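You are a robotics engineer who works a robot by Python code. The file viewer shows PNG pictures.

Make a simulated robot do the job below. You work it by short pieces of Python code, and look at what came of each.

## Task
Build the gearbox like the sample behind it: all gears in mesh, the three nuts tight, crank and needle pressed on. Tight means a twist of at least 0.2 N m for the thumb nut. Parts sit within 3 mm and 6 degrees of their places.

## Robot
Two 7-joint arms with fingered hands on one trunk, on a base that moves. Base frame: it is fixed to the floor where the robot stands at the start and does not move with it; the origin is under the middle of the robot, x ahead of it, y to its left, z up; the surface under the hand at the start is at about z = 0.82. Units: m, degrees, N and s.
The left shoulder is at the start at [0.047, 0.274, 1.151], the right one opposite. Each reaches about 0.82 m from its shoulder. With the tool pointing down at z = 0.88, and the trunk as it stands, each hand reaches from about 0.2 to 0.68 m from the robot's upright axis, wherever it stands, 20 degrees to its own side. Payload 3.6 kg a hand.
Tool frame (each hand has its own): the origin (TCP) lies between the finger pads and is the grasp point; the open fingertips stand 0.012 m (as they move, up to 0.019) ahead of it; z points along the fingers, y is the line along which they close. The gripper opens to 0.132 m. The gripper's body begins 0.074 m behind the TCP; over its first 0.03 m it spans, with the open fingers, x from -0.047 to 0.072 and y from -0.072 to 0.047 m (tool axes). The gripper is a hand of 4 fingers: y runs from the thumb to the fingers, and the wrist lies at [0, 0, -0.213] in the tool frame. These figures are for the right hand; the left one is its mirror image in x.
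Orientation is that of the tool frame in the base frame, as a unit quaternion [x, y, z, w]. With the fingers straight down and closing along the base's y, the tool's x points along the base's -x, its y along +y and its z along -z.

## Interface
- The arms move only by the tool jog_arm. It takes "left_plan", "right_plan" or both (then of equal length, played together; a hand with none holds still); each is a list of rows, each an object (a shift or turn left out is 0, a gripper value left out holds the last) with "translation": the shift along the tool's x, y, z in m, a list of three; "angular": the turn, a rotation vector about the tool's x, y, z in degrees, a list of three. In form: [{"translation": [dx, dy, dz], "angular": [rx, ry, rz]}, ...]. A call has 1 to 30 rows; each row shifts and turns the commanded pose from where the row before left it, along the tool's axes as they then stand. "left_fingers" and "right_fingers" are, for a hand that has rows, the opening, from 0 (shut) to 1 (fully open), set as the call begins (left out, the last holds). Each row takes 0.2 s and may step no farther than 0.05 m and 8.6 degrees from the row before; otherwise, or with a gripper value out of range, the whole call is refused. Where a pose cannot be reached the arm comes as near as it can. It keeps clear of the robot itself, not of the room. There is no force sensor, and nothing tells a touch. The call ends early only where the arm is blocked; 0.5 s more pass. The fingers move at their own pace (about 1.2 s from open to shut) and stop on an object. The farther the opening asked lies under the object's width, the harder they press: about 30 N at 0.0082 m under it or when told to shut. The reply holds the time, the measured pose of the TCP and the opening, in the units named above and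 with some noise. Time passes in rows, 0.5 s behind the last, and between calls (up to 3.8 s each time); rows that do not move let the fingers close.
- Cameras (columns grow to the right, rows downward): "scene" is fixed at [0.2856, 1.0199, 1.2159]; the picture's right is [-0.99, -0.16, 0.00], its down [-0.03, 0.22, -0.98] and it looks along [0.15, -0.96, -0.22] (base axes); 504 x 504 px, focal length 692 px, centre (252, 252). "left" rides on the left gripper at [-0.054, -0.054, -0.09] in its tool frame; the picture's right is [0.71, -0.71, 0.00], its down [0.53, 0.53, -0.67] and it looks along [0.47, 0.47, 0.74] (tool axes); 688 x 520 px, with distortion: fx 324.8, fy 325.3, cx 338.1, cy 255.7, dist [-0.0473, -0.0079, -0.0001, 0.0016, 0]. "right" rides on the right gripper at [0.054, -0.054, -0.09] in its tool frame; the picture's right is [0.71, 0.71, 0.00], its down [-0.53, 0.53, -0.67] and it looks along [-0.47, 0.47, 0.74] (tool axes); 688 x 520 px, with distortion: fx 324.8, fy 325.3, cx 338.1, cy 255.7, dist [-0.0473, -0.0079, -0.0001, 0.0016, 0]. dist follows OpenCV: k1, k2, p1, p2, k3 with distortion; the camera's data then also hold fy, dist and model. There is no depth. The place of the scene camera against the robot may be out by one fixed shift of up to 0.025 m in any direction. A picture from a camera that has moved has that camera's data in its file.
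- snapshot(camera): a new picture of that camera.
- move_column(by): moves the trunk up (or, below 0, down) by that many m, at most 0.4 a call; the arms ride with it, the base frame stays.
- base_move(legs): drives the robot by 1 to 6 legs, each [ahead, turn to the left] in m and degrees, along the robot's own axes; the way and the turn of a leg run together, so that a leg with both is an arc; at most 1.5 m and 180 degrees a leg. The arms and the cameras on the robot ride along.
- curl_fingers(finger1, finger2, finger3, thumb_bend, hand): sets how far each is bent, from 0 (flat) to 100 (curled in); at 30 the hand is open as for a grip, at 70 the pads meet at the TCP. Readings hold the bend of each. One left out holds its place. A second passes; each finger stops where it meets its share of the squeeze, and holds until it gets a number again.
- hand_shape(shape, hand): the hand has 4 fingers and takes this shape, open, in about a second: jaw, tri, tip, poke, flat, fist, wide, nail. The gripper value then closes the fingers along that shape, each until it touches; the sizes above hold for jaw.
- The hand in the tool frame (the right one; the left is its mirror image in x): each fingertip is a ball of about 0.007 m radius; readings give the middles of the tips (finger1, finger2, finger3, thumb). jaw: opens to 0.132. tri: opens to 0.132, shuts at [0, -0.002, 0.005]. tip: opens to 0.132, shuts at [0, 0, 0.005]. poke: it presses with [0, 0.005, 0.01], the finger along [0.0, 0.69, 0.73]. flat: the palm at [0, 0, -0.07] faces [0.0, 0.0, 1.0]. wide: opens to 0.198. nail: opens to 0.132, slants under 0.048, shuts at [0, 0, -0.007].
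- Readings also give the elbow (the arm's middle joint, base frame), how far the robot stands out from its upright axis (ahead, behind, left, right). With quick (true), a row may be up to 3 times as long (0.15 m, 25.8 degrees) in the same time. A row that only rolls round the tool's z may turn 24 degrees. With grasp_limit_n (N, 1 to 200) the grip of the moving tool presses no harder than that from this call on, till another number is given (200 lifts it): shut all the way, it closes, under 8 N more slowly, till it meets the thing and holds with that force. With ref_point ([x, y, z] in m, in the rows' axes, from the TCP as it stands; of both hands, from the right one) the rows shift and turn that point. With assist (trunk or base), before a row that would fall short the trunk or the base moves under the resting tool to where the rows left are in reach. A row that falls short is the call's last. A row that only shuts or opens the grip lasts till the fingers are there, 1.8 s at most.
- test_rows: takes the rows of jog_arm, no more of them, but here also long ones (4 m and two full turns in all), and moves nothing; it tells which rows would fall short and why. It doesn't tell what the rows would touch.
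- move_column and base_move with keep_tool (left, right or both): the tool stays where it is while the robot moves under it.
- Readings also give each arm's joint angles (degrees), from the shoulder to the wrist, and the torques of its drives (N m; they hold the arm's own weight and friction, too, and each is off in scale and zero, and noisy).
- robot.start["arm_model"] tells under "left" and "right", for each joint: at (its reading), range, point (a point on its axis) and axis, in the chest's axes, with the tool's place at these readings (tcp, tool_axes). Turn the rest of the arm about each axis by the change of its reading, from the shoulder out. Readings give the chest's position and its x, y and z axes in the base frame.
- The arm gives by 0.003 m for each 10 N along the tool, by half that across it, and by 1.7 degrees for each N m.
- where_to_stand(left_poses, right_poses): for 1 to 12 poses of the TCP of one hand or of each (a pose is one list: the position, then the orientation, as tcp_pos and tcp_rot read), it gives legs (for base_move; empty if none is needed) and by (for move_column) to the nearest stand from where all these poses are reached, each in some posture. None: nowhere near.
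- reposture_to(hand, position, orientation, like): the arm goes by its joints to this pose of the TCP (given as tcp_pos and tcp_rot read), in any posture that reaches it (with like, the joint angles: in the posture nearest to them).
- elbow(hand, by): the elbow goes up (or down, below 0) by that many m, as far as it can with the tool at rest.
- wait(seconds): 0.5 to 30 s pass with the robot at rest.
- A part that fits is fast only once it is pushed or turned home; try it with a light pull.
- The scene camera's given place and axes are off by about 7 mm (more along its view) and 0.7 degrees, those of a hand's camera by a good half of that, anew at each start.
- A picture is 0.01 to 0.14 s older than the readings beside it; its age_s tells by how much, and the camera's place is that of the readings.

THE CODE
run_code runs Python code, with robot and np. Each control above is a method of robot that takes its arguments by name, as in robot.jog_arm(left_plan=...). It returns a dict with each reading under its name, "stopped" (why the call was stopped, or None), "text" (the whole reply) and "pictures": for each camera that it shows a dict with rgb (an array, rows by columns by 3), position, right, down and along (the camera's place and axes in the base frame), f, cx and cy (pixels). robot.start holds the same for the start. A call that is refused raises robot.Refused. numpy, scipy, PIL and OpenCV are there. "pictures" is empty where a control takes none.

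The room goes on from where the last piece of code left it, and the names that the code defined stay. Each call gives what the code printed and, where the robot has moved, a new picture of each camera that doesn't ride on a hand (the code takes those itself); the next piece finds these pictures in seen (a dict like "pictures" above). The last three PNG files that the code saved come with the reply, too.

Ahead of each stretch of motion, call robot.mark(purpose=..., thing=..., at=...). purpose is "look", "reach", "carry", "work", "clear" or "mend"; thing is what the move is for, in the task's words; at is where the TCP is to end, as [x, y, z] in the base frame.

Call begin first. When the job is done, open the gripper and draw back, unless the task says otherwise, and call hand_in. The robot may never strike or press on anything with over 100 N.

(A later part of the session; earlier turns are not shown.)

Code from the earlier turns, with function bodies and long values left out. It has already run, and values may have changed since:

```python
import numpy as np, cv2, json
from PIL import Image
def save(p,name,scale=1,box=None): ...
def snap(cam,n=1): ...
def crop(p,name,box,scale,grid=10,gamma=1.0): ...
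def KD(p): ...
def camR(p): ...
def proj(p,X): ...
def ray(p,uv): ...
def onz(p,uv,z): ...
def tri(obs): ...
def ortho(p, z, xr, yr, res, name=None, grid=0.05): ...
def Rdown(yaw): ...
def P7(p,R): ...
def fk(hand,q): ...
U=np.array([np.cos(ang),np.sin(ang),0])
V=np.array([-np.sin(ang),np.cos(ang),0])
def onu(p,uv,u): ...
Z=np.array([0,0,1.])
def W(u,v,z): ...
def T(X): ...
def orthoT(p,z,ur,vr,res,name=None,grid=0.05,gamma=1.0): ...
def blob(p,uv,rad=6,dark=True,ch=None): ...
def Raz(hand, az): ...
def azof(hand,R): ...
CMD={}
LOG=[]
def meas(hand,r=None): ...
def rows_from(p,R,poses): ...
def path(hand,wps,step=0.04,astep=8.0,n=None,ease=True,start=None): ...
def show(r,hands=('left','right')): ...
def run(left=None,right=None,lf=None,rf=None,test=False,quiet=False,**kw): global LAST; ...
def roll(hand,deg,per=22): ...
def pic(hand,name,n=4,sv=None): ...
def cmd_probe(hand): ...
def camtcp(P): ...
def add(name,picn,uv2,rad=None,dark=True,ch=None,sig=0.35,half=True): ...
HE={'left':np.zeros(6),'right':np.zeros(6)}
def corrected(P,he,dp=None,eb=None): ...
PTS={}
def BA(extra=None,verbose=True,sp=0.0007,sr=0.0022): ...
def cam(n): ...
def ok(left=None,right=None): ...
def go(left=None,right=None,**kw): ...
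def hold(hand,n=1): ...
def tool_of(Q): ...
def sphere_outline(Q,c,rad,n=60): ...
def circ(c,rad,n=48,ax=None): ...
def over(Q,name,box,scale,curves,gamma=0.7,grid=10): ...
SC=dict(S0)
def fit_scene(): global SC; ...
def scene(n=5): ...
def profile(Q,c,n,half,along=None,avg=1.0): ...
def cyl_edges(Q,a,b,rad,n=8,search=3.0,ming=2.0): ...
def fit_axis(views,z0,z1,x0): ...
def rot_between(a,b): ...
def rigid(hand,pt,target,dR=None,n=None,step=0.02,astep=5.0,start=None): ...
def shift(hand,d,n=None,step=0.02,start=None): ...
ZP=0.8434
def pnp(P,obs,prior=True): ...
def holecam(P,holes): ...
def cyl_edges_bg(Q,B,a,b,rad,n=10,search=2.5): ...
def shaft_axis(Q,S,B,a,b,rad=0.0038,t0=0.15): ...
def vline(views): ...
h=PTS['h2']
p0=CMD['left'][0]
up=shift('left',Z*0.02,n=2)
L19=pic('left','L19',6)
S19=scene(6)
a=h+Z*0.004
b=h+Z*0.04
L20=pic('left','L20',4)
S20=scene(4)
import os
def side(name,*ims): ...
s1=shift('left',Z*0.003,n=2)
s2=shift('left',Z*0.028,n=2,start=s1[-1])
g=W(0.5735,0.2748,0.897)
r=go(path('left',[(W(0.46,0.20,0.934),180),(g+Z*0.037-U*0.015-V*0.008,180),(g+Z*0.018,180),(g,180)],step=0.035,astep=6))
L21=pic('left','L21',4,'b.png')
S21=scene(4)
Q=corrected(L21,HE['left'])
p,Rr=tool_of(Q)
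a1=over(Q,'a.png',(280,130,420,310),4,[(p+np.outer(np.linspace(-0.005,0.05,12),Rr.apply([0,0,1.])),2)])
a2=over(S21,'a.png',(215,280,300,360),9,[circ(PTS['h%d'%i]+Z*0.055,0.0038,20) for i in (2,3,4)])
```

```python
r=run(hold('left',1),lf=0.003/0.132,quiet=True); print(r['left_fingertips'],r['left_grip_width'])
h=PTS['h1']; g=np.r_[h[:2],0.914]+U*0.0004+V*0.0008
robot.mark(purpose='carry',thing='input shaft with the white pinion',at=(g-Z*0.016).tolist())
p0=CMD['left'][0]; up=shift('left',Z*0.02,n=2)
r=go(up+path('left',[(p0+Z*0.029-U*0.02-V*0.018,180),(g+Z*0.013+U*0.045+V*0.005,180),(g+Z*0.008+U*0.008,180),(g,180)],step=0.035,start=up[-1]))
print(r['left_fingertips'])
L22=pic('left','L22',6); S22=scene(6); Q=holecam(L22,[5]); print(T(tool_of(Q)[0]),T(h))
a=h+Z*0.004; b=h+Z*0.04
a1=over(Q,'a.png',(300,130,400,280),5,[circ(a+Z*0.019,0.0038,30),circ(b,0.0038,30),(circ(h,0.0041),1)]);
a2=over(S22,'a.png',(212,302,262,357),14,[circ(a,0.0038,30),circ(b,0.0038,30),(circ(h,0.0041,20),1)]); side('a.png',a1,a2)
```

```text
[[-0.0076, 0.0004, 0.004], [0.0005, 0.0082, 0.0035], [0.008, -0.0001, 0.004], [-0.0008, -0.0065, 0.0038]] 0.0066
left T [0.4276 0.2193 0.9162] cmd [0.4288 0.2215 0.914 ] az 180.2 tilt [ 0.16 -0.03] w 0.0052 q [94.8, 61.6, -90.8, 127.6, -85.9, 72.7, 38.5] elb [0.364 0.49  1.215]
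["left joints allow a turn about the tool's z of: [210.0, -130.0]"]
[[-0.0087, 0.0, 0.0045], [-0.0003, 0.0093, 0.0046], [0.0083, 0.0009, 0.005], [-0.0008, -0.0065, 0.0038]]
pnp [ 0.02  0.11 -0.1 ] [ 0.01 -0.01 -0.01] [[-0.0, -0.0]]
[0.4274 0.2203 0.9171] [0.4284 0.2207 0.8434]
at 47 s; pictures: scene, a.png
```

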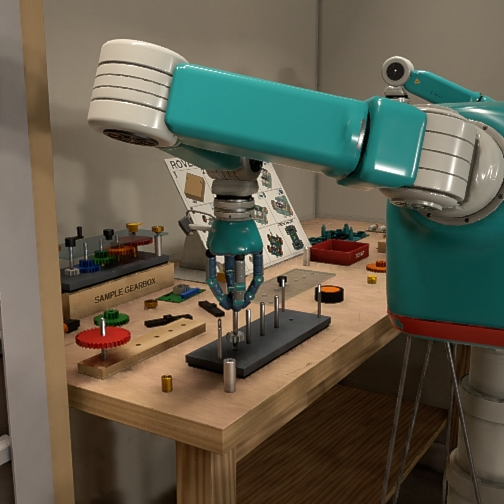

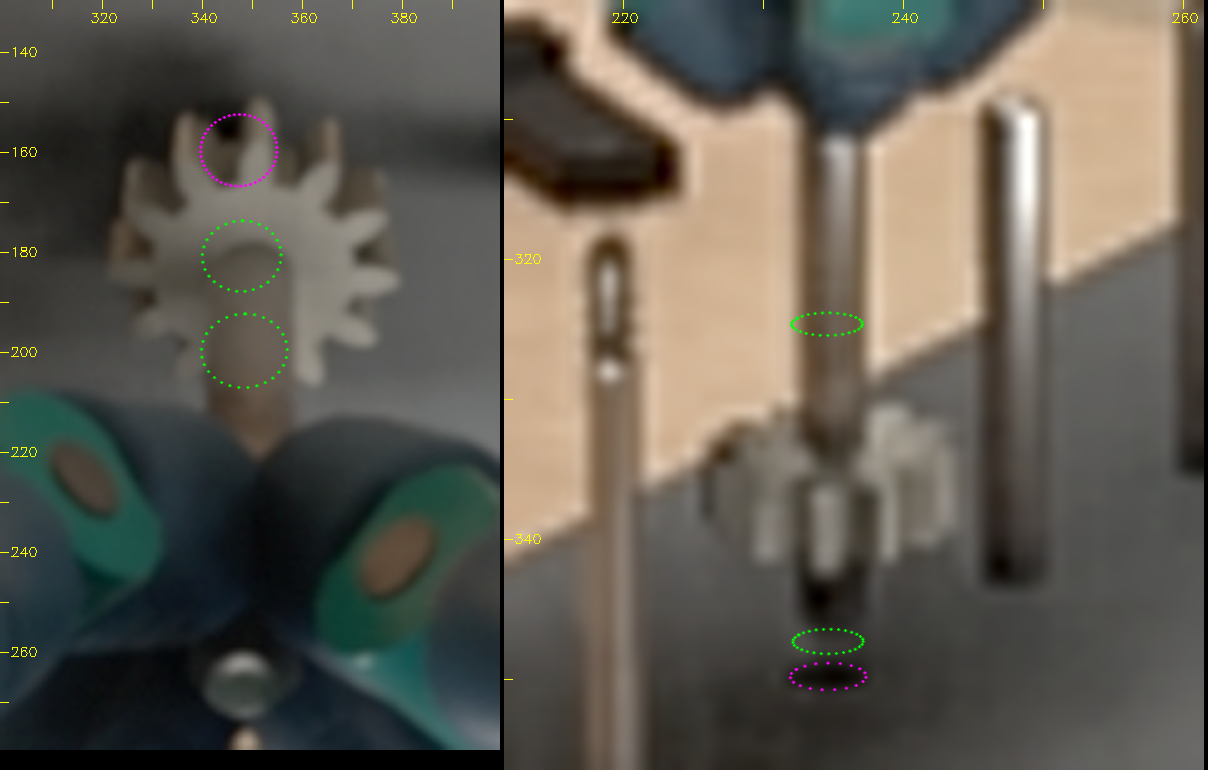

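```python
s1=shift('left',-U*0.0002+V*0.0017-Z*0.004,n=2); s2=shift('left',-Z*0.006,n=2,start=s1[-1])
r=go(s1+s2); print(r['left_fingertips'],r['left_joint torques'])
L23=pic('left','L23',4); S23=scene(4); Q=holecam(L23,[5]); print(T(tool_of(Q)[0]))
a1=over(Q,'a.png',(300,130,400,280),4,[(circ(h,0.0041),1)]);
a2=over(S23,'a.png',(212,307,262,357),12,[(circ(h,0.0041,20),1)]); side('a.png',a1,a2)
```

```text
left T [0.4266 0.2211 0.9045] cmd [0.4286 0.2232 0.904 ] az 180.3 tilt [ 0.06 -0.1 ] w 0.0053 q [93.5, 61.4, -91.5, 127.4, -87.6, 71.9, 38.4] elb [0.365 0.487 1.209]
["left joints allow a turn about the tool's z of: [210.0, -130.0]"]
[[-0.0087, 0.0, 0.0045], [-0.0003, 0.0093, 0.0046], [0.0083, -0.0005, 0.0052], [-0.0008, -0.0065, 0.0038]] [9.33, 3.64, 4.87, 0.39, 0.04, 0.1, 0.12]
pnp [ 0.37 -0.07 -0.27] [ 0.01 -0.04  0.02] [[-0.0, -0.01]]
[0.4276 0.2223 0.906 ]
at 48 s; pictures: scene, a.png
```

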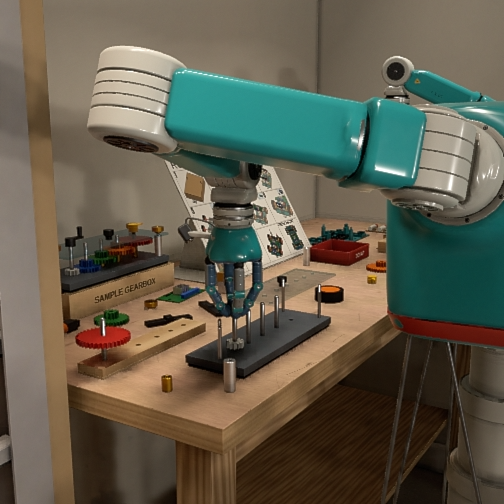

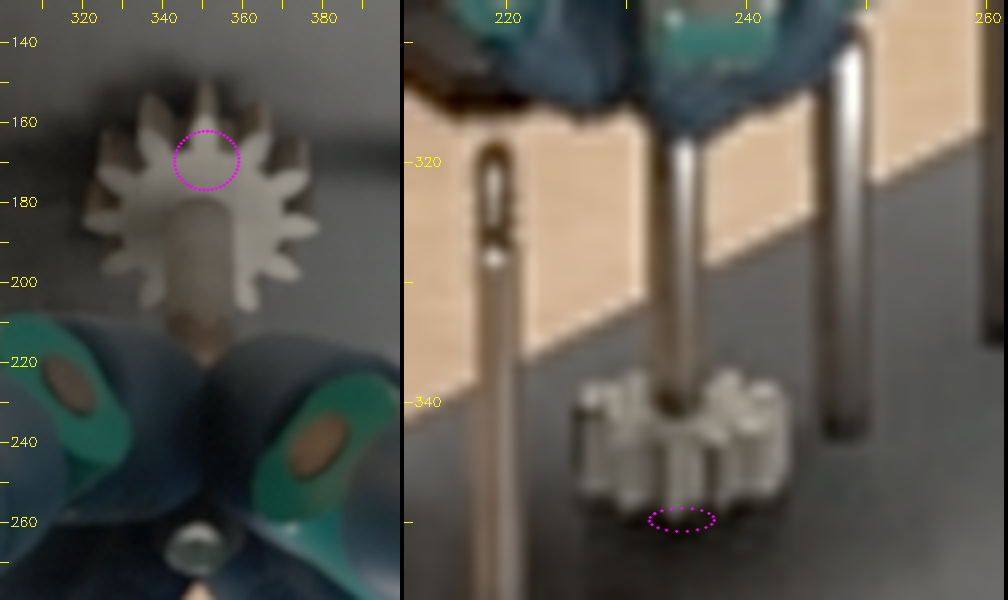

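```python
r=go(shift('left',-Z*0.0085-V*0.0008,n=3)); print(r['left_fingertips'],r['left_joint torques'])
assert meas('left')[0][2]<0.902
robot.mark(purpose='clear',thing='input shaft',at=(CMD['left'][0]+Z*0.03).tolist())
s1=shift('left',Z*0.003,n=2); s2=shift('left',Z*0.03,n=2,start=s1[-1])
r=go(s1+s2,lf=0.26,quiet=True)
L24=pic('left','L24',4,'b.png'); S24=scene(4)
h2=lambda x:np.array(x)/2-0.25
X,e=tri([(cam('L0'),h2((187,161))),(cam('L2'),h2((849,555))),(cam('L3'),h2((463,538))),(cam('L5'),h2((197,623))),(SC,(166.3,376.0))]); print(T(X),e); PTS['spM']=X
X,e=tri([(cam('L4'),h2((66,272))),(corrected(L21,HE['left']),h2((288,519))),(cam('L2'),h2((697,631))),(SC,(102,317.6))]); print(T(X),e); PTS['shr']=X
over(S24,'a.png',(150,290,300,400),8,[circ(PTS['h1']+Z*0.065,0.0038,20),circ(PTS['spM'],0.007,30),circ(PTS['spM']-Z*0.02,0.007,30),circ(PTS['pilA'],0.008,30),circ(PTS['pilA']-Z*0.044,0.008,30)]);
```

```text
left T [0.4279 0.2204 0.8986] cmd [0.4286 0.2224 0.8955] az 180.1 tilt [ 0.06 -0.1 ] w 0.0052 q [92.7, 60.7, -91.9, 127.2, -88.8, 71.5, 38.8] elb [0.369 0.487 1.204]
["left joints allow a turn about the tool's z of: [210.0, -130.0]"]
[[-0.0087, 0.0, 0.0045], [0.0006, 0.0087, 0.0042], [0.0078, -0.0003, 0.0052], [-0.0008, -0.0065, 0.0038]] [8.21, 2.73, 3.25, 0.65, -0.02, 0.1, 0.15]
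[0.4491 0.3597 0.8446] [array([-0.9, -0.6]), array([-0.5,  0.4]), array([ 1.2, -0.1]), array([-0.4,  1.3]), array([0.2, 0.9])]
[0.5735 0.3487 0.9041] [array([-1.2, -0.1]), array([0.8, 1. ]), array([-0.4,  0.2]), array([0.4, 0.5])]
at 50 s; pictures: scene, b.png, a.png
```

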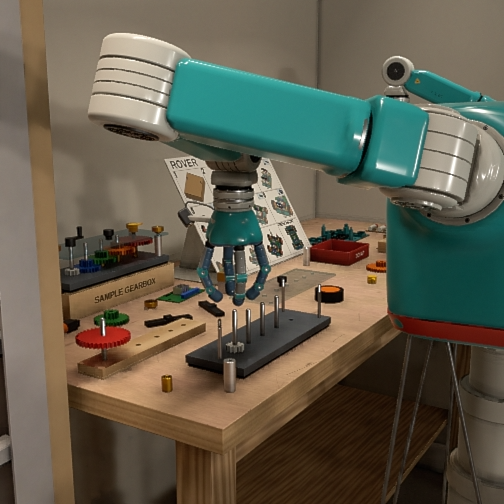

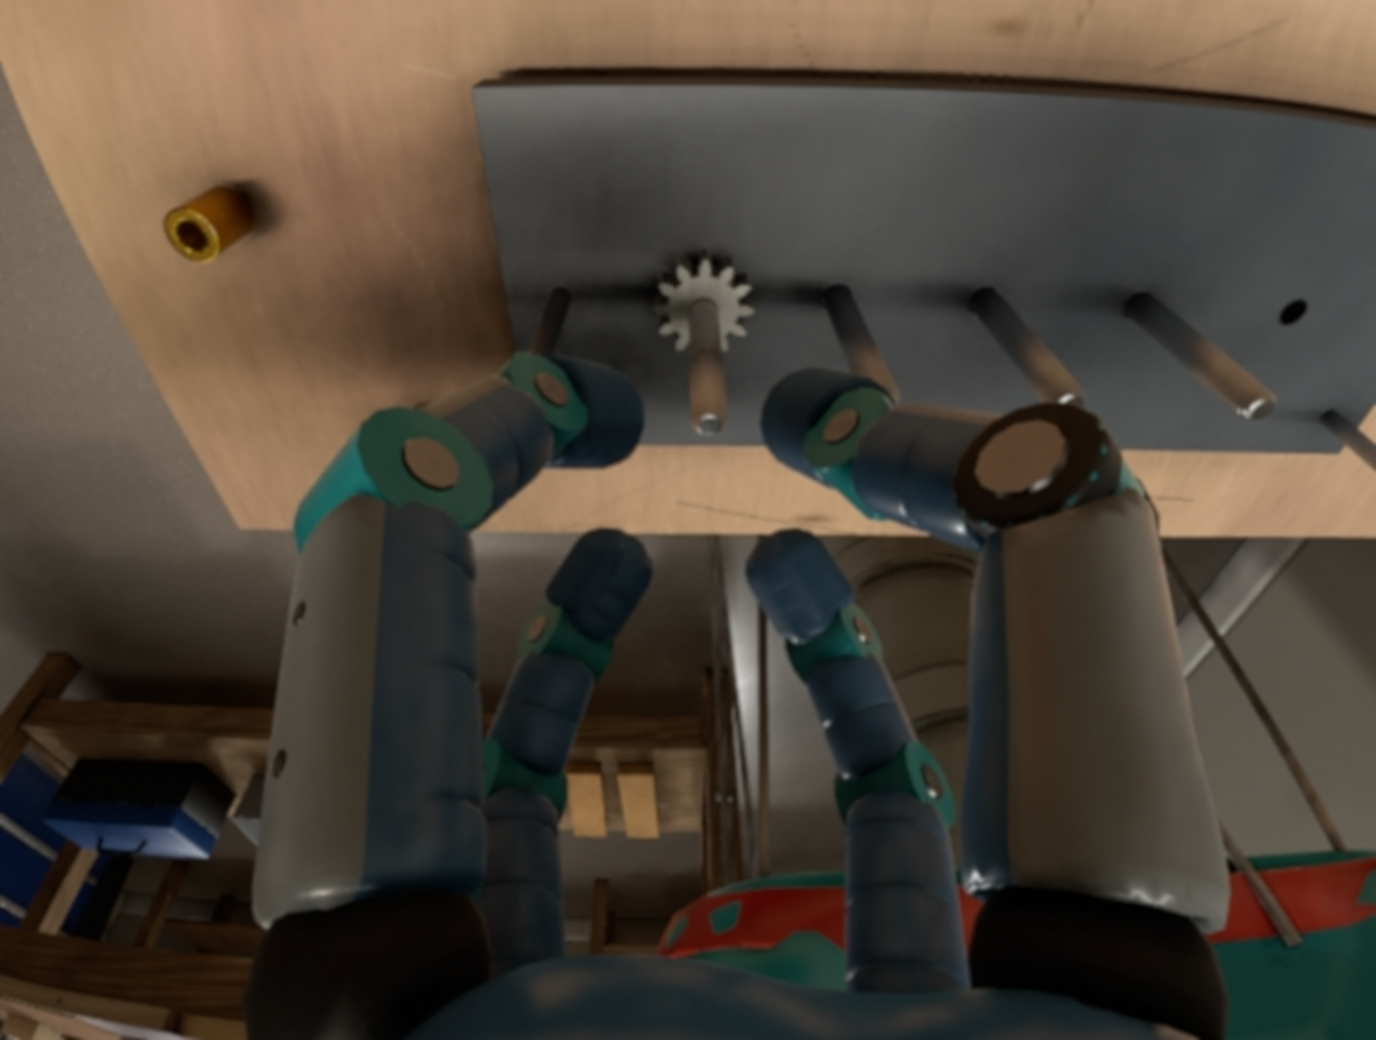

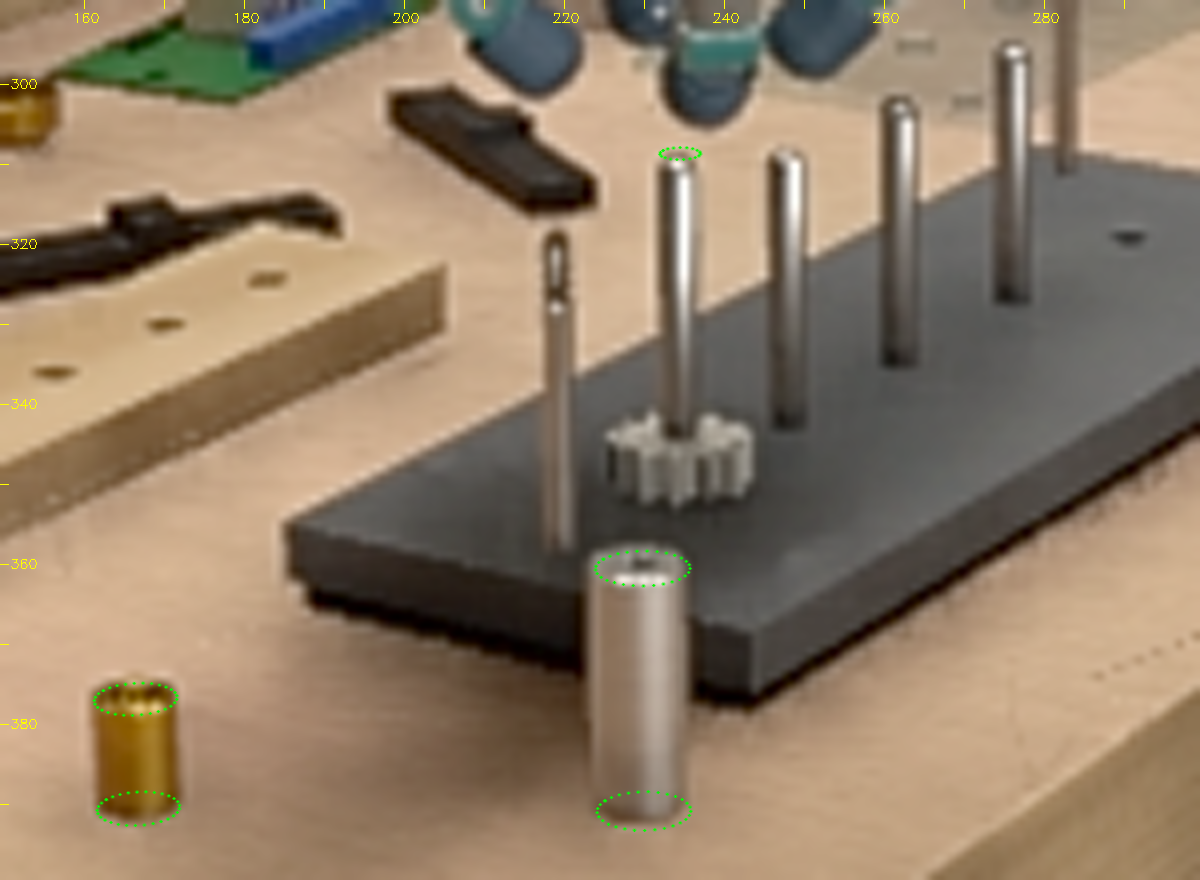

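```python
Q=corrected(L24,HE['left']); print(T(onz(Q,h2((192,234)),0.8446)))
g=np.r_[PTS['spM'][:2],0.8405]+U*0.0008+V*0.0005
robot.mark(purpose='reach',thing='medium spacer',at=g.tolist())
r=go(path('left',[(W(0.44,0.30,0.925),180),(g+Z*0.05-V*0.008,180),(g+Z*0.02,180),(g,180)],step=0.035,astep=6))
L25=pic('left','L25',4); S25=scene(4)
Q=corrected(L25,HE['left']); p,Rr=tool_of(Q)
def axl(Q,z0=-0.005,z1=0.05,n=12):
    p,Rr=tool_of(Q); return (p+np.outer(np.linspace(z0,z1,n),Rr.apply([0,0,1.])),2)
a1=over(Q,'a.png',(280,170,420,320),5,[axl(Q,-0.004,0.016,5),circ(np.r_[p[:2],0.8446],0.007)]);
a2=over(S25,'a.png',(125,320,215,405),9,[circ(PTS['spM'],0.007,30),(p[None],2)]); side('a.png',a1,a2); print(T(p))
```

```text
[0.4486 0.3602 0.8446]
left T [0.4492 0.3602 0.842 ] cmd [0.4499 0.3602 0.8405] az 180.1 tilt [0. 0.] w 0.0356 q [81.7, 79.0, -97.0, 121.7, -94.0, 64.0, 14.1] elb [0.289 0.565 1.183]
["left joints allow a turn about the tool's z of: [180.0, -150.0]"]
[0.4491 0.36   0.8431]
at 52 s; pictures: scene, a.png
```

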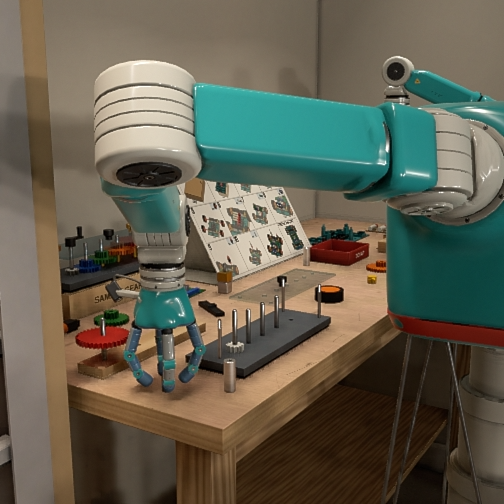

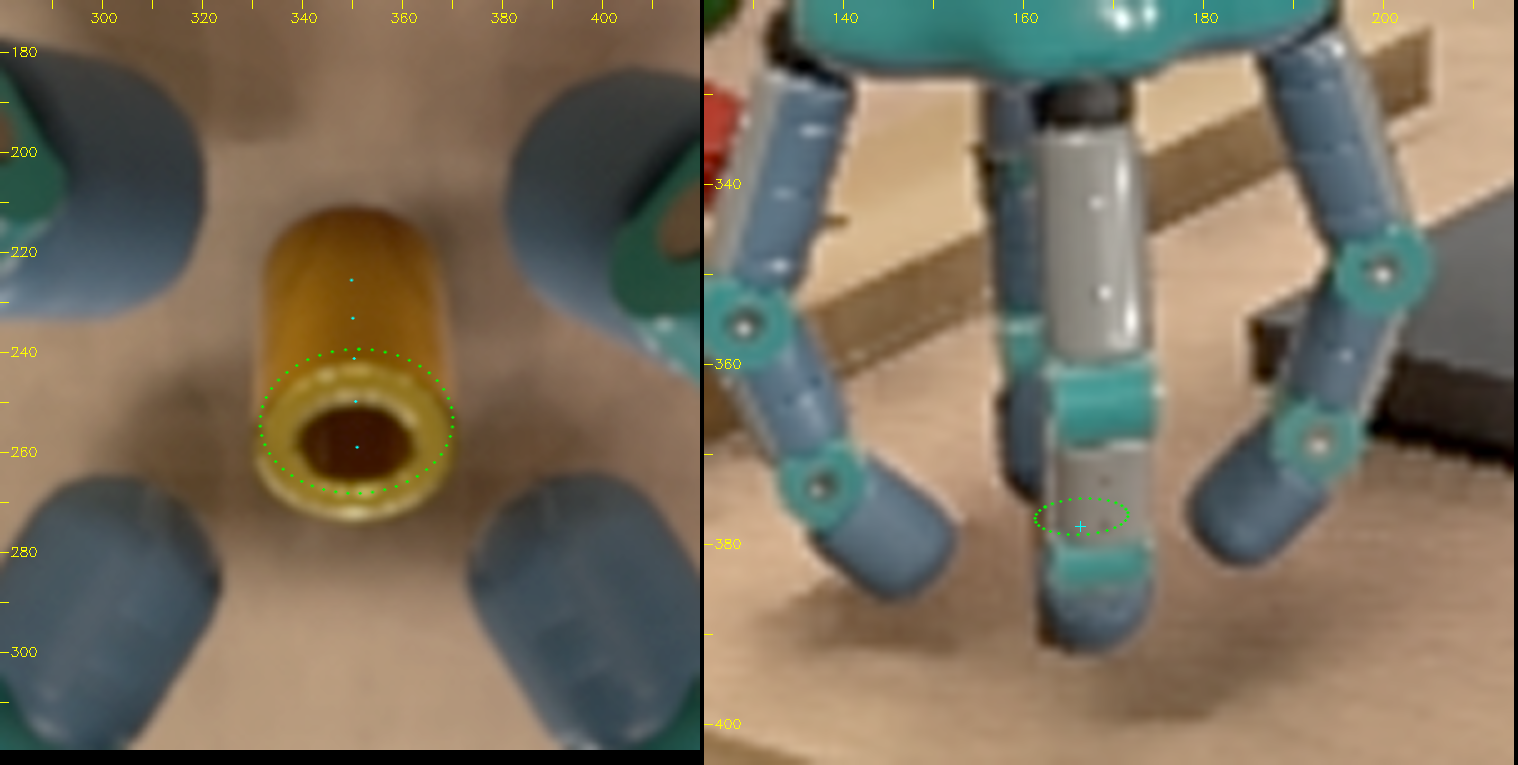

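```python
r=go(shift('left',-Z*0.0035-V*0.0005),quiet=True)
r=run(hold('left',1),lf=0.009/0.132); print(r['left_fingertips'],r['left_grip_width'])
L26=pic('left','L26',4); a0=crop(L26,'a.png',(280,170,420,320),4,gamma=0.7)
h=PTS['h4']; zt=ZP+0.055
g=np.r_[h[:2],zt+0.004+0.0145-0.0015]+U*0.001
robot.mark(purpose='carry',thing='medium spacer',at=np.r_[h[:2],ZP+0.015].tolist())
p0=CMD['left'][0]; up=shift('left',Z*0.02,n=2)
r=go(up+path('left',[(p0+Z*0.075-V*0.015,180),(W(0.44,0.28,0.94),180),(W(0.432,0.17,0.94),180),(g+Z*0.012+V*0.008,180),(g,180)],step=0.04,start=up[-1]))
print(r['left_fingertips'])
L27=pic('left','L27',6,'b.png'); S27=scene(6); Q=holecam(L27,[5]); print(T(tool_of(Q)[0]),T(h))
a1=over(Q,'a.png',(280,130,420,320),4,[circ(h+Z*0.055,0.0038,30),circ(h+Z*0.079,0.007,30),(circ(h,0.0041),1),(circ(h+Z*0.059,0.007),2)]);
a2=over(S27,'a.png',(252,265,302,320),13,[circ(h+Z*0.055,0.0038,30),(circ(h+Z*0.059,0.007),2)]); side('a.png',a0,a1,a2)
```

```text
left T [0.4488 0.3576 0.8388] cmd [0.4499 0.3597 0.837 ] az 180.2 tilt [ 0.06 -0.1 ] w 0.015 q [81.3, 78.6, -97.1, 121.7, -94.6, 63.7, 14.7] elb [0.291 0.567 1.183]
["left joints allow a turn about the tool's z of: [180.0, -150.0]"]
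[[-0.011, -0.0006, 0.0032], [0.0, 0.0103, 0.0034], [0.0097, 0.0002, 0.0031], [0.0007, -0.0102, 0.0036]] 0.015
left T [0.4267 0.0938 0.9162] cmd [0.4287 0.0947 0.9154] az 180.0 tilt [-0.06  0.1 ] w 0.0147 q [100.6, 38.2, -89.1, 115.0, -82.6, 73.2, 49.7] elb [0.416 0.371 1.209]
["left joints allow a turn about the tool's z of: [220.0, -190.0]"]
[[-0.011, -0.0006, 0.0032], [0.0, 0.0103, 0.0034], [0.0102, 0.0, 0.004], [0.0007, -0.0102, 0.0036]]
pnp [ 0.34  0.65 -0.24] [ 0.04 -0.03 -0.02] [[-0.01, -0.0]]
[0.4266 0.0937 0.9172] [0.4277 0.0947 0.8434]
at 57 s; pictures: scene, b.png, a.png
```

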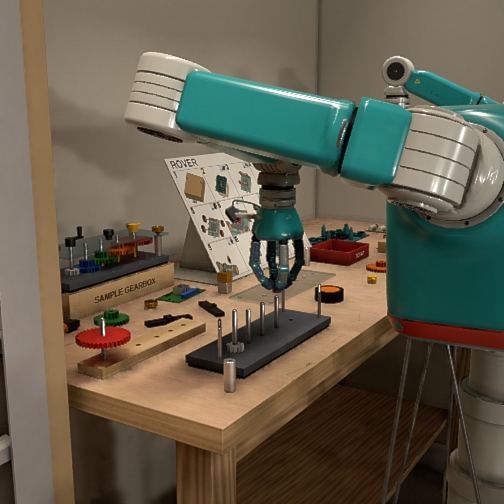

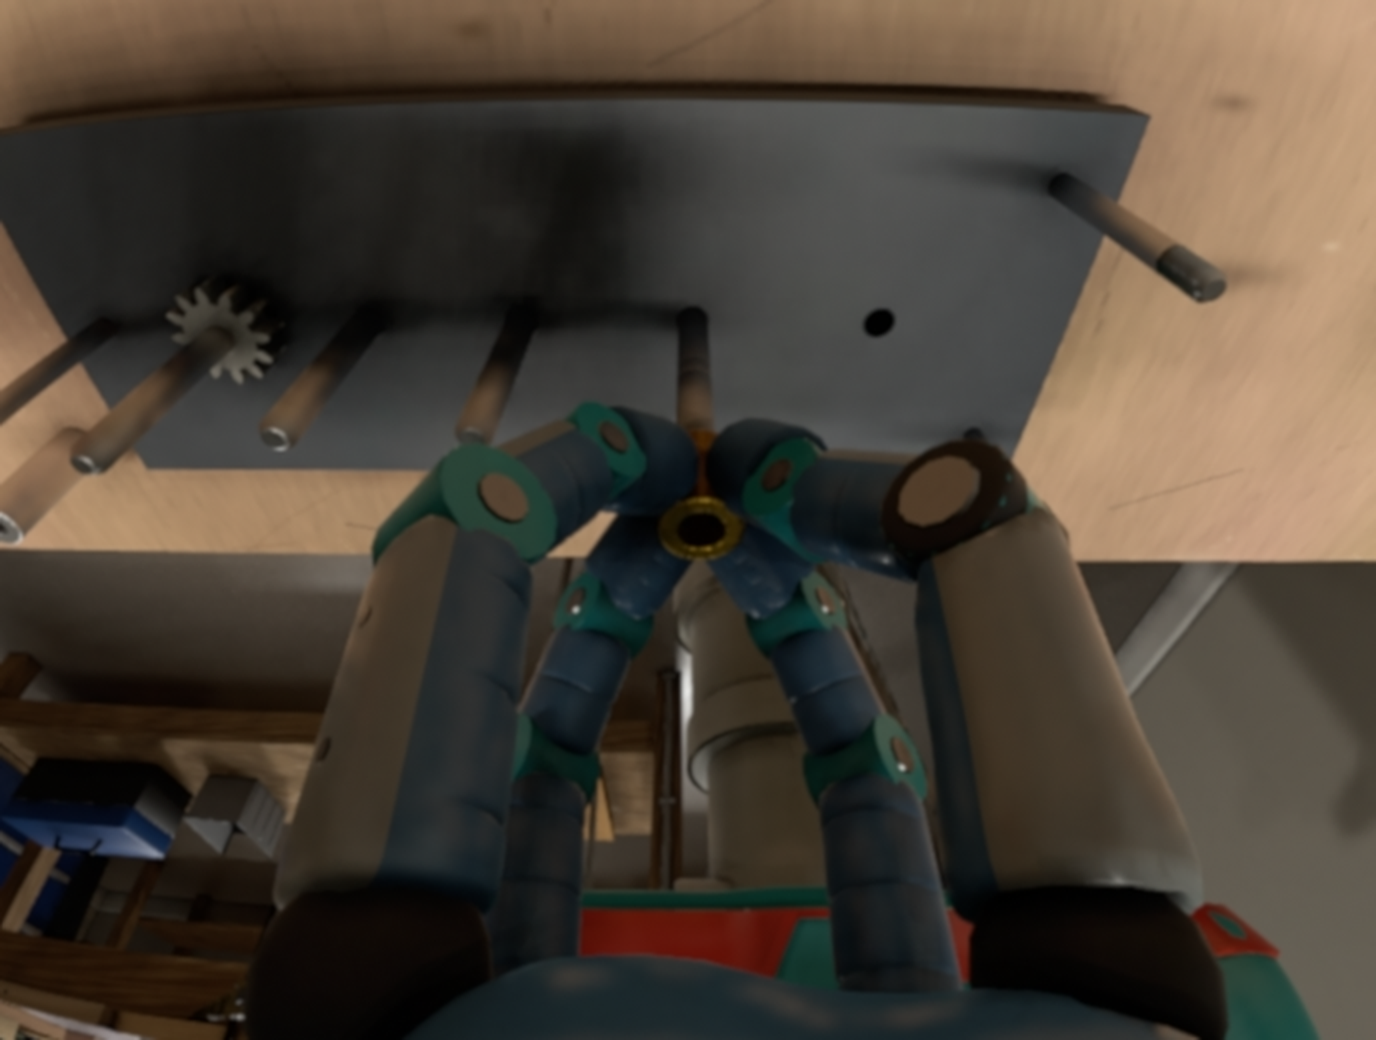

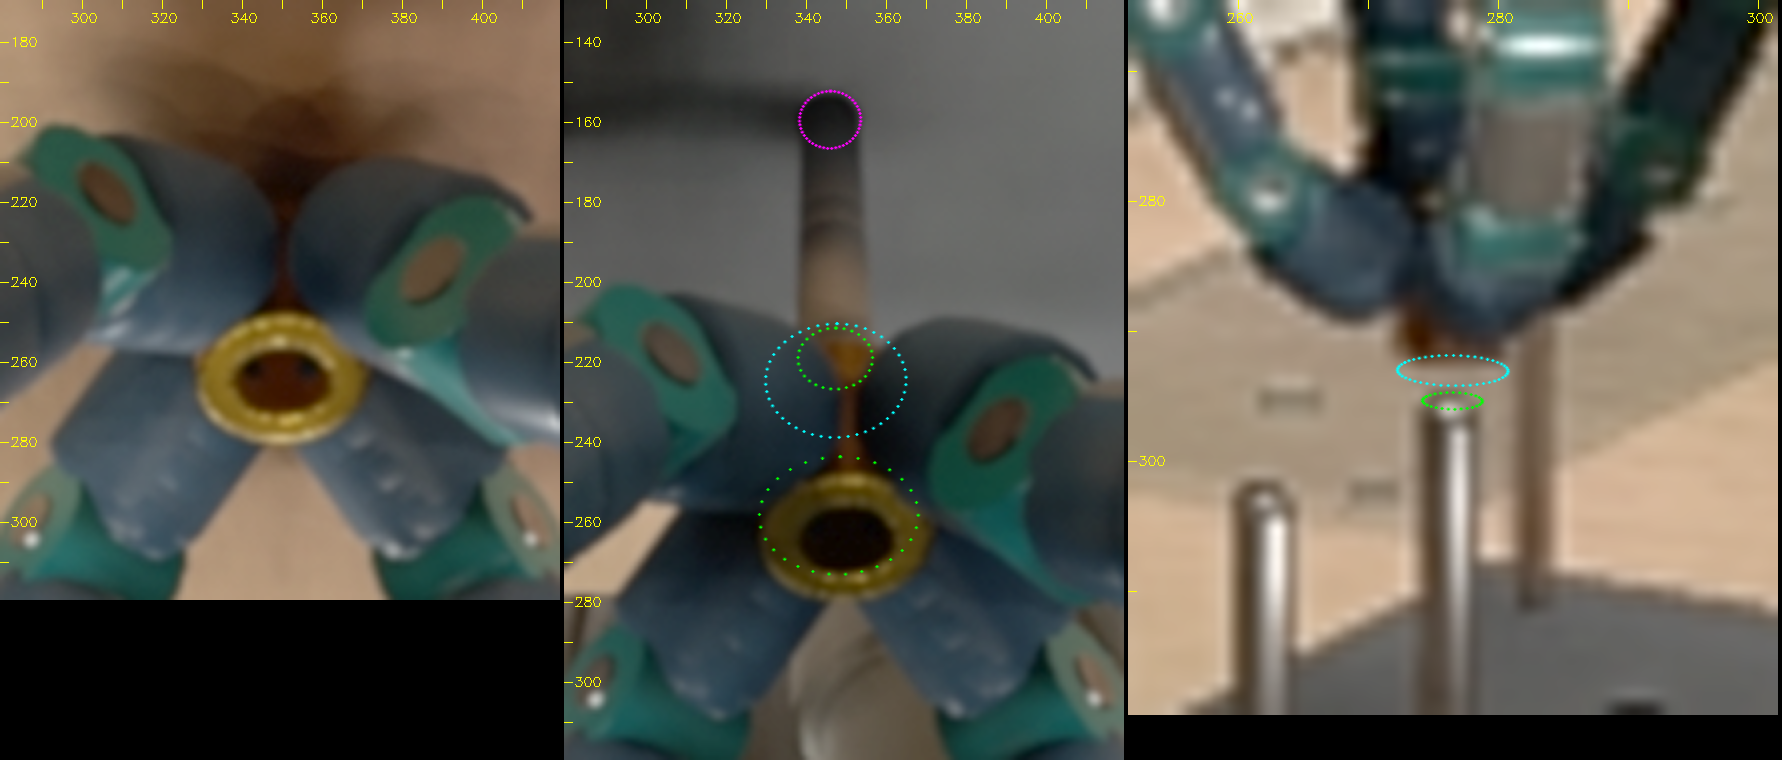

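```python
s1=shift('left',U*0.0008+V*0.0006-Z*0.003,n=1); s2=shift('left',-Z*0.008,n=2,start=s1[-1])
r=go(s1+s2); print(r['left_fingertips'],r['left_joint torques'],LOG[-2][1]['left_joint torques'])
L28=pic('left','L28',4); S28=scene(4); Q=holecam(L28,[5]); print(T(tool_of(Q)[0]))
a1=over(Q,'a.png',(280,150,420,300),4,[circ(h+Z*0.055,0.0038,30)]);
a2=over(S28,'a.png',(252,270,302,320),12,[circ(h+Z*0.055,0.0038,30)]); side('a.png',a1,a2)
```

```text
left T [0.4291 0.0939 0.9051] cmd [0.4295 0.0953 0.9044] az 180.2 tilt [ 0.06 -0.1 ] w 0.0147 q [99.5, 37.9, -89.9, 114.6, -84.0, 72.4, 49.7] elb [0.418 0.372 1.204]
["left joints allow a turn about the tool's z of: [220.0, -120.0]"]
[[-0.011, -0.0006, 0.0032], [0.0, 0.0103, 0.0034], [0.0102, 0.0, 0.004], [0.0007, -0.0102, 0.0036]] [10.25, 3.22, 4.97, 0.25, -0.04, 0.07, 0.12] [10.26, 4.4, 5.09, 0.18, -0.07, 0.03, 0.22]
pnp [ 0.74 -0.11 -0.35] [-0.01 -0.05  0.01] [[-0.0, -0.01]]
[0.4287 0.0943 0.9065]
at 58 s; pictures: scene, a.png
```

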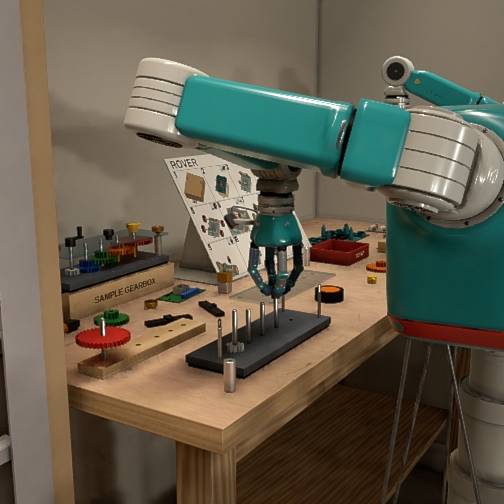

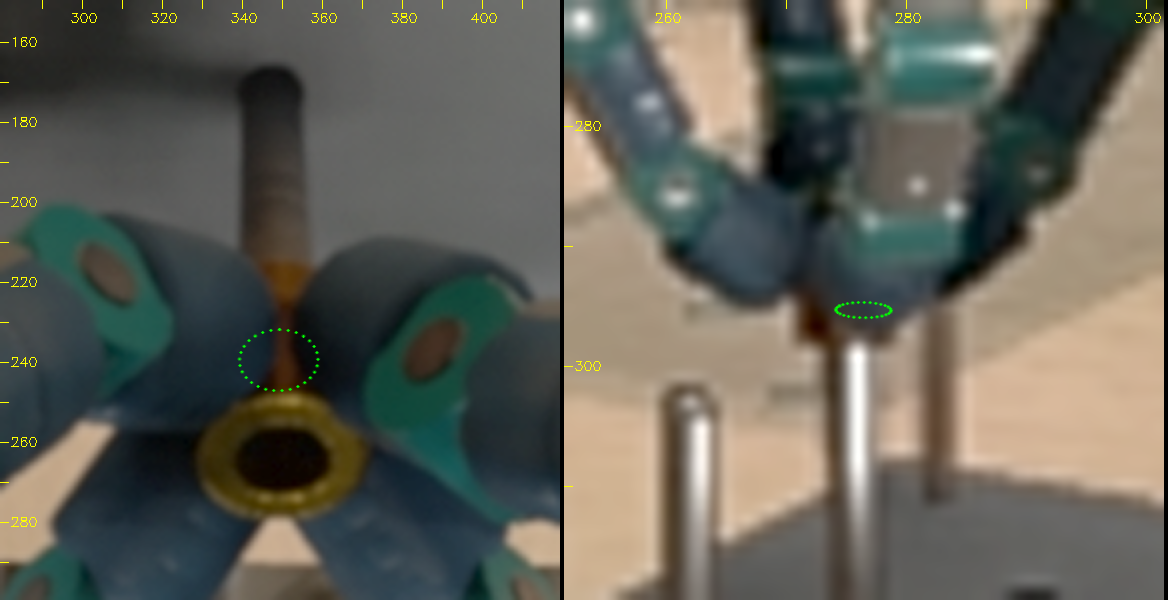

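```python
r=go(shift('left',-U*0.0003-Z*(0.9044-0.8565),step=0.012)); print(r['left_fingertips'],r['left_joint torques'])
L29=pic('left','L29',4); a1=crop(L29,'a.png',(280,170,420,380),3,gamma=0.6)
assert meas('left')[0][2]<0.8605
robot.mark(purpose='clear',thing='medium spacer',at=(CMD['left'][0]+Z*0.07).tolist())
s1=shift('left',Z*0.001,n=2); s2=shift('left',Z*0.07,n=3,start=s1[-1])
r=go(s1+s2,lf=0.27,quiet=True)
L30=pic('left','L30',4); S30=scene(4)
a2=over(S30,'a.png',(215,280,300,360),8,[circ(h+Z*0.02,0.007,30),circ(h+Z*0.055,0.0038,30)]); side('a.png',a1,a2)
g=np.r_[PTS['pilA'][:2],0.860]+U*0.001+V*0.0005
pa=path('left',[(W(0.42,0.14,0.938),180),(W(0.385,0.29,0.935),180),(g+Z*0.04,180),(g,180)],step=0.04)
print(ok(pa))
```

```text
left T [0.4265 0.0935 0.8559] cmd [0.4292 0.0953 0.8565] az 180.1 tilt [0. 0.] w 0.0148 q [94.9, 35.0, -93.7, 113.3, -90.6, 69.3, 51.3] elb [0.424 0.363 1.172]
["left joints allow a turn about the tool's z of: [220.0, -120.0]"]
[[-0.011, -0.0006, 0.0032], [0.0, 0.0103, 0.0034], [0.0102, 0.0, 0.004], [0.0007, -0.0102, 0.0036]] [10.73, 3.79, 5.15, 0.64, -0.09, 0.05, 0.23]
True
at 62 s; pictures: scene, a.png
```

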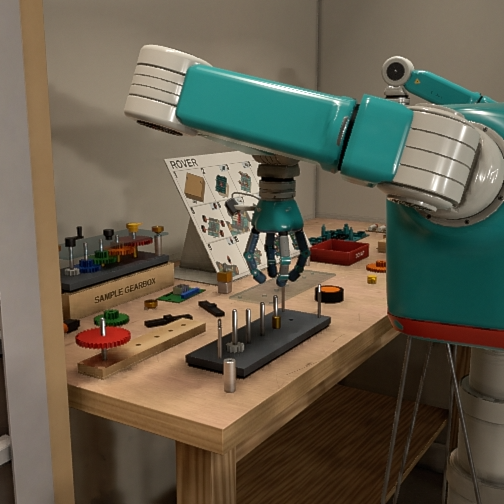

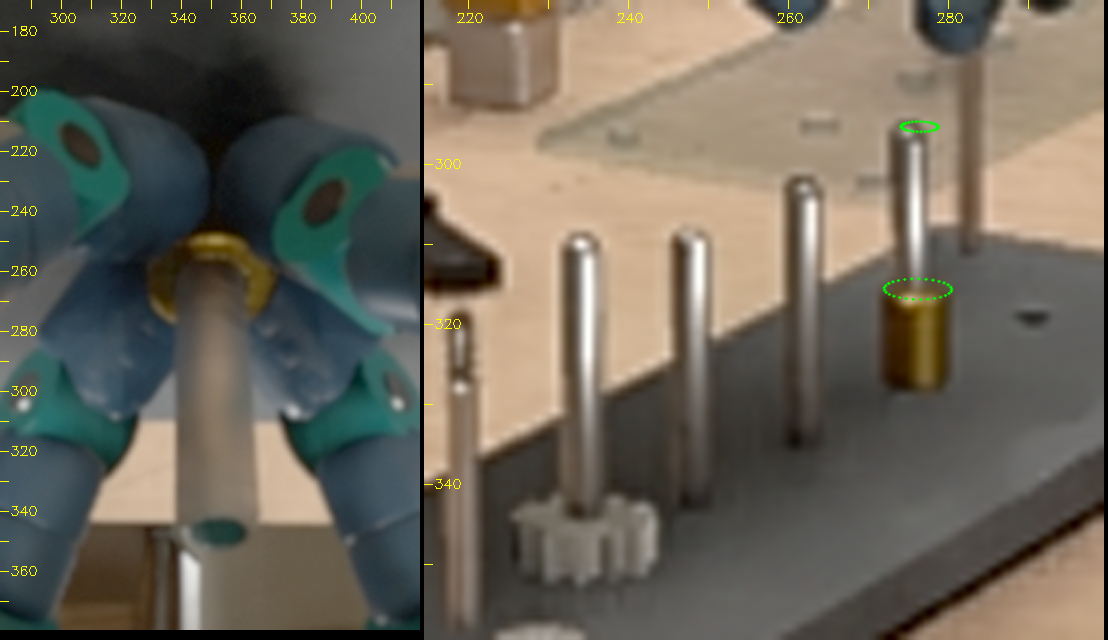

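```python
robot.mark(purpose='reach',thing='pillar',at=g.tolist())
r=go(pa)
L31=pic('left','L31',4); S31=scene(4)
Q=corrected(L31,HE['left']); p,Rr=tool_of(Q)
a1=over(Q,'a.png',(280,170,420,320),5,[axl(Q,-0.008,0.036,12),circ(np.r_[p[:2],0.869],0.008)]);
a2=over(S31,'a.png',(185,320,275,405),9,[circ(PTS['pilA'],0.008,30),(p[None],2)]); side('a.png',a1,a2); print(T(p))
```

```text
left T [0.3736 0.3132 0.8585] cmd [0.3754 0.3164 0.86  ] az 180.2 tilt [ 0.06 -0.1 ] w 0.0361 q [85.6, 79.5, -98.2, 140.0, -99.3, 66.5, 33.3] elb [0.291 0.564 1.195]
["left joints allow a turn about the tool's z of: [200.0, -140.0]"]
[0.3758 0.3134 0.859 ]
at 64 s; pictures: scene, a.png
```

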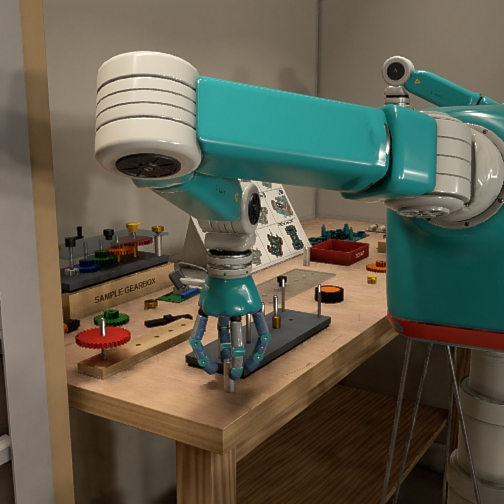

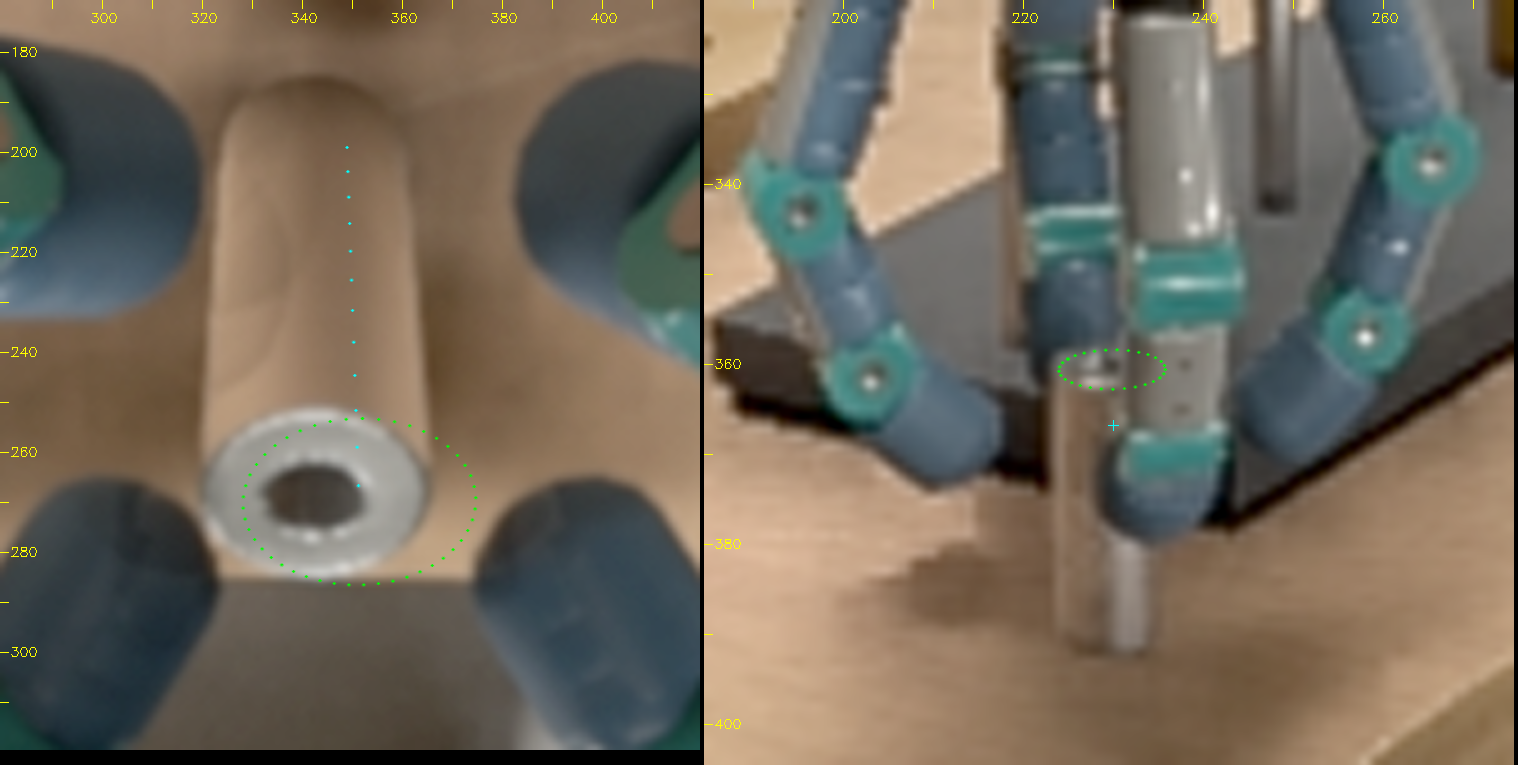

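```python
r=go(shift('left',V*0.0025+U*0.0002),quiet=True)
r=run(hold('left',1),lf=0.011/0.132); print(r['left_fingertips'],r['left_grip_width'])
L32=pic('left','L32',4); a0=crop(L32,'a.png',(290,160,410,310),4,gamma=0.7)
# the left stud
ob=[(cam('L4'),h2((472,590))),(cam('L5'),None),(corrected(L21,HE['left']),h2((731,839))),(cam('L3'),h2((603,569))),(cam('L2'),h2((883,508))),(cam('L1'),h2((392,474))),(SC,(218.9,319.0))]
X,e=tri([o for o in ob if o[1] is not None]); print(T(X),e)
Xb=onz(cam('L7'),h2((120,325)),ZP); Xb2=onz(corrected(L24,HE['left']),h2((559,297)),ZP); print(T(Xb),T(Xb2),T(PTS['h1']+(PTS['h1']-PTS['h5'])/0.176*0.04))
PTS['stL']=np.r_[(PTS['h1']+(PTS['h1']-PTS['h5'])/0.176*0.04)[:2],0.9028]
st=PTS['stL']; g=np.r_[st[:2],0.9028+0.004+0.0345]+U*0.0003+V*0.0005
robot.mark(purpose='carry',thing='pillar',at=np.r_[st[:2],0.878].tolist())
p0=CMD['left'][0]; up=shift('left',Z*0.03,n=2)
r=go(up+path('left',[(p0+Z*0.075+U*0.008-V*0.008,180),(g+Z*0.012-U*0.012+V*0.012,180),(g,180)],step=0.03,start=up[-1]))
print(r['left_fingertips'])
L33=pic('left','L33',6,'b.png'); S33=scene(6); Q=corrected(L33,HE['left']); print(T(tool_of(Q)[0]),T(st))
a1=over(Q,'a.png',(290,120,410,310),4,[circ(st,0.003,30),circ(st+Z*0.048,0.008,30),(circ(np.r_[st[:2],ZP],0.003),1),(circ(st+Z*0.004,0.008),2)]);
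a2=over(S33,'a.png',(195,280,245,335),13,[circ(st,0.003,30),(circ(st+Z*0.004,0.008),2)]); side('a.png',a0,a1,a2)
```

```text
left T [0.374  0.3165 0.861 ] cmd [0.3756 0.3189 0.86  ] az 180.2 tilt [ 0.06 -0.1 ] w 0.0154 q [85.6, 80.3, -98.2, 139.9, -99.1, 66.5, 32.3] elb [0.288 0.564 1.196]
["left joints allow a turn about the tool's z of: [200.0, -140.0]"]
[[-0.0108, 0.0005, 0.0029], [0.0003, 0.0104, 0.0039], [0.0108, -0.0005, 0.0041], [0.0001, -0.0112, 0.0031]] 0.0154
[0.4286 0.2601 0.9016] [array([ 0.2, -0.8]), array([2.3, 0.9]), array([-0.4,  0.2]), array([-0.1, -0. ]), array([-1.2,  1. ]), array([0.8, 1.1])]
[0.4284 0.2596 0.8434] [0.4282 0.2609 0.8434] [0.4287 0.2607 0.8434]
left T [0.4269 0.2598 0.9421] cmd [0.429  0.2612 0.9413] az 180.1 tilt [0. 0.] w 0.0155 q [97.5, 70.9, -90.1, 129.4, -80.8, 74.6, 30.8] elb [0.331 0.525 1.228]
["left joints allow a turn about the tool's z of: [200.0, -140.0]"]
[[-0.0108, 0.0005, 0.0029], [0.0003, 0.0104, 0.0039], [0.0108, -0.0005, 0.0041], [0.0001, -0.0112, 0.0031]]
[0.4261 0.2599 0.9433] [0.4287 0.2607 0.9028]
at 68 s; pictures: scene, b.png, a.png
```

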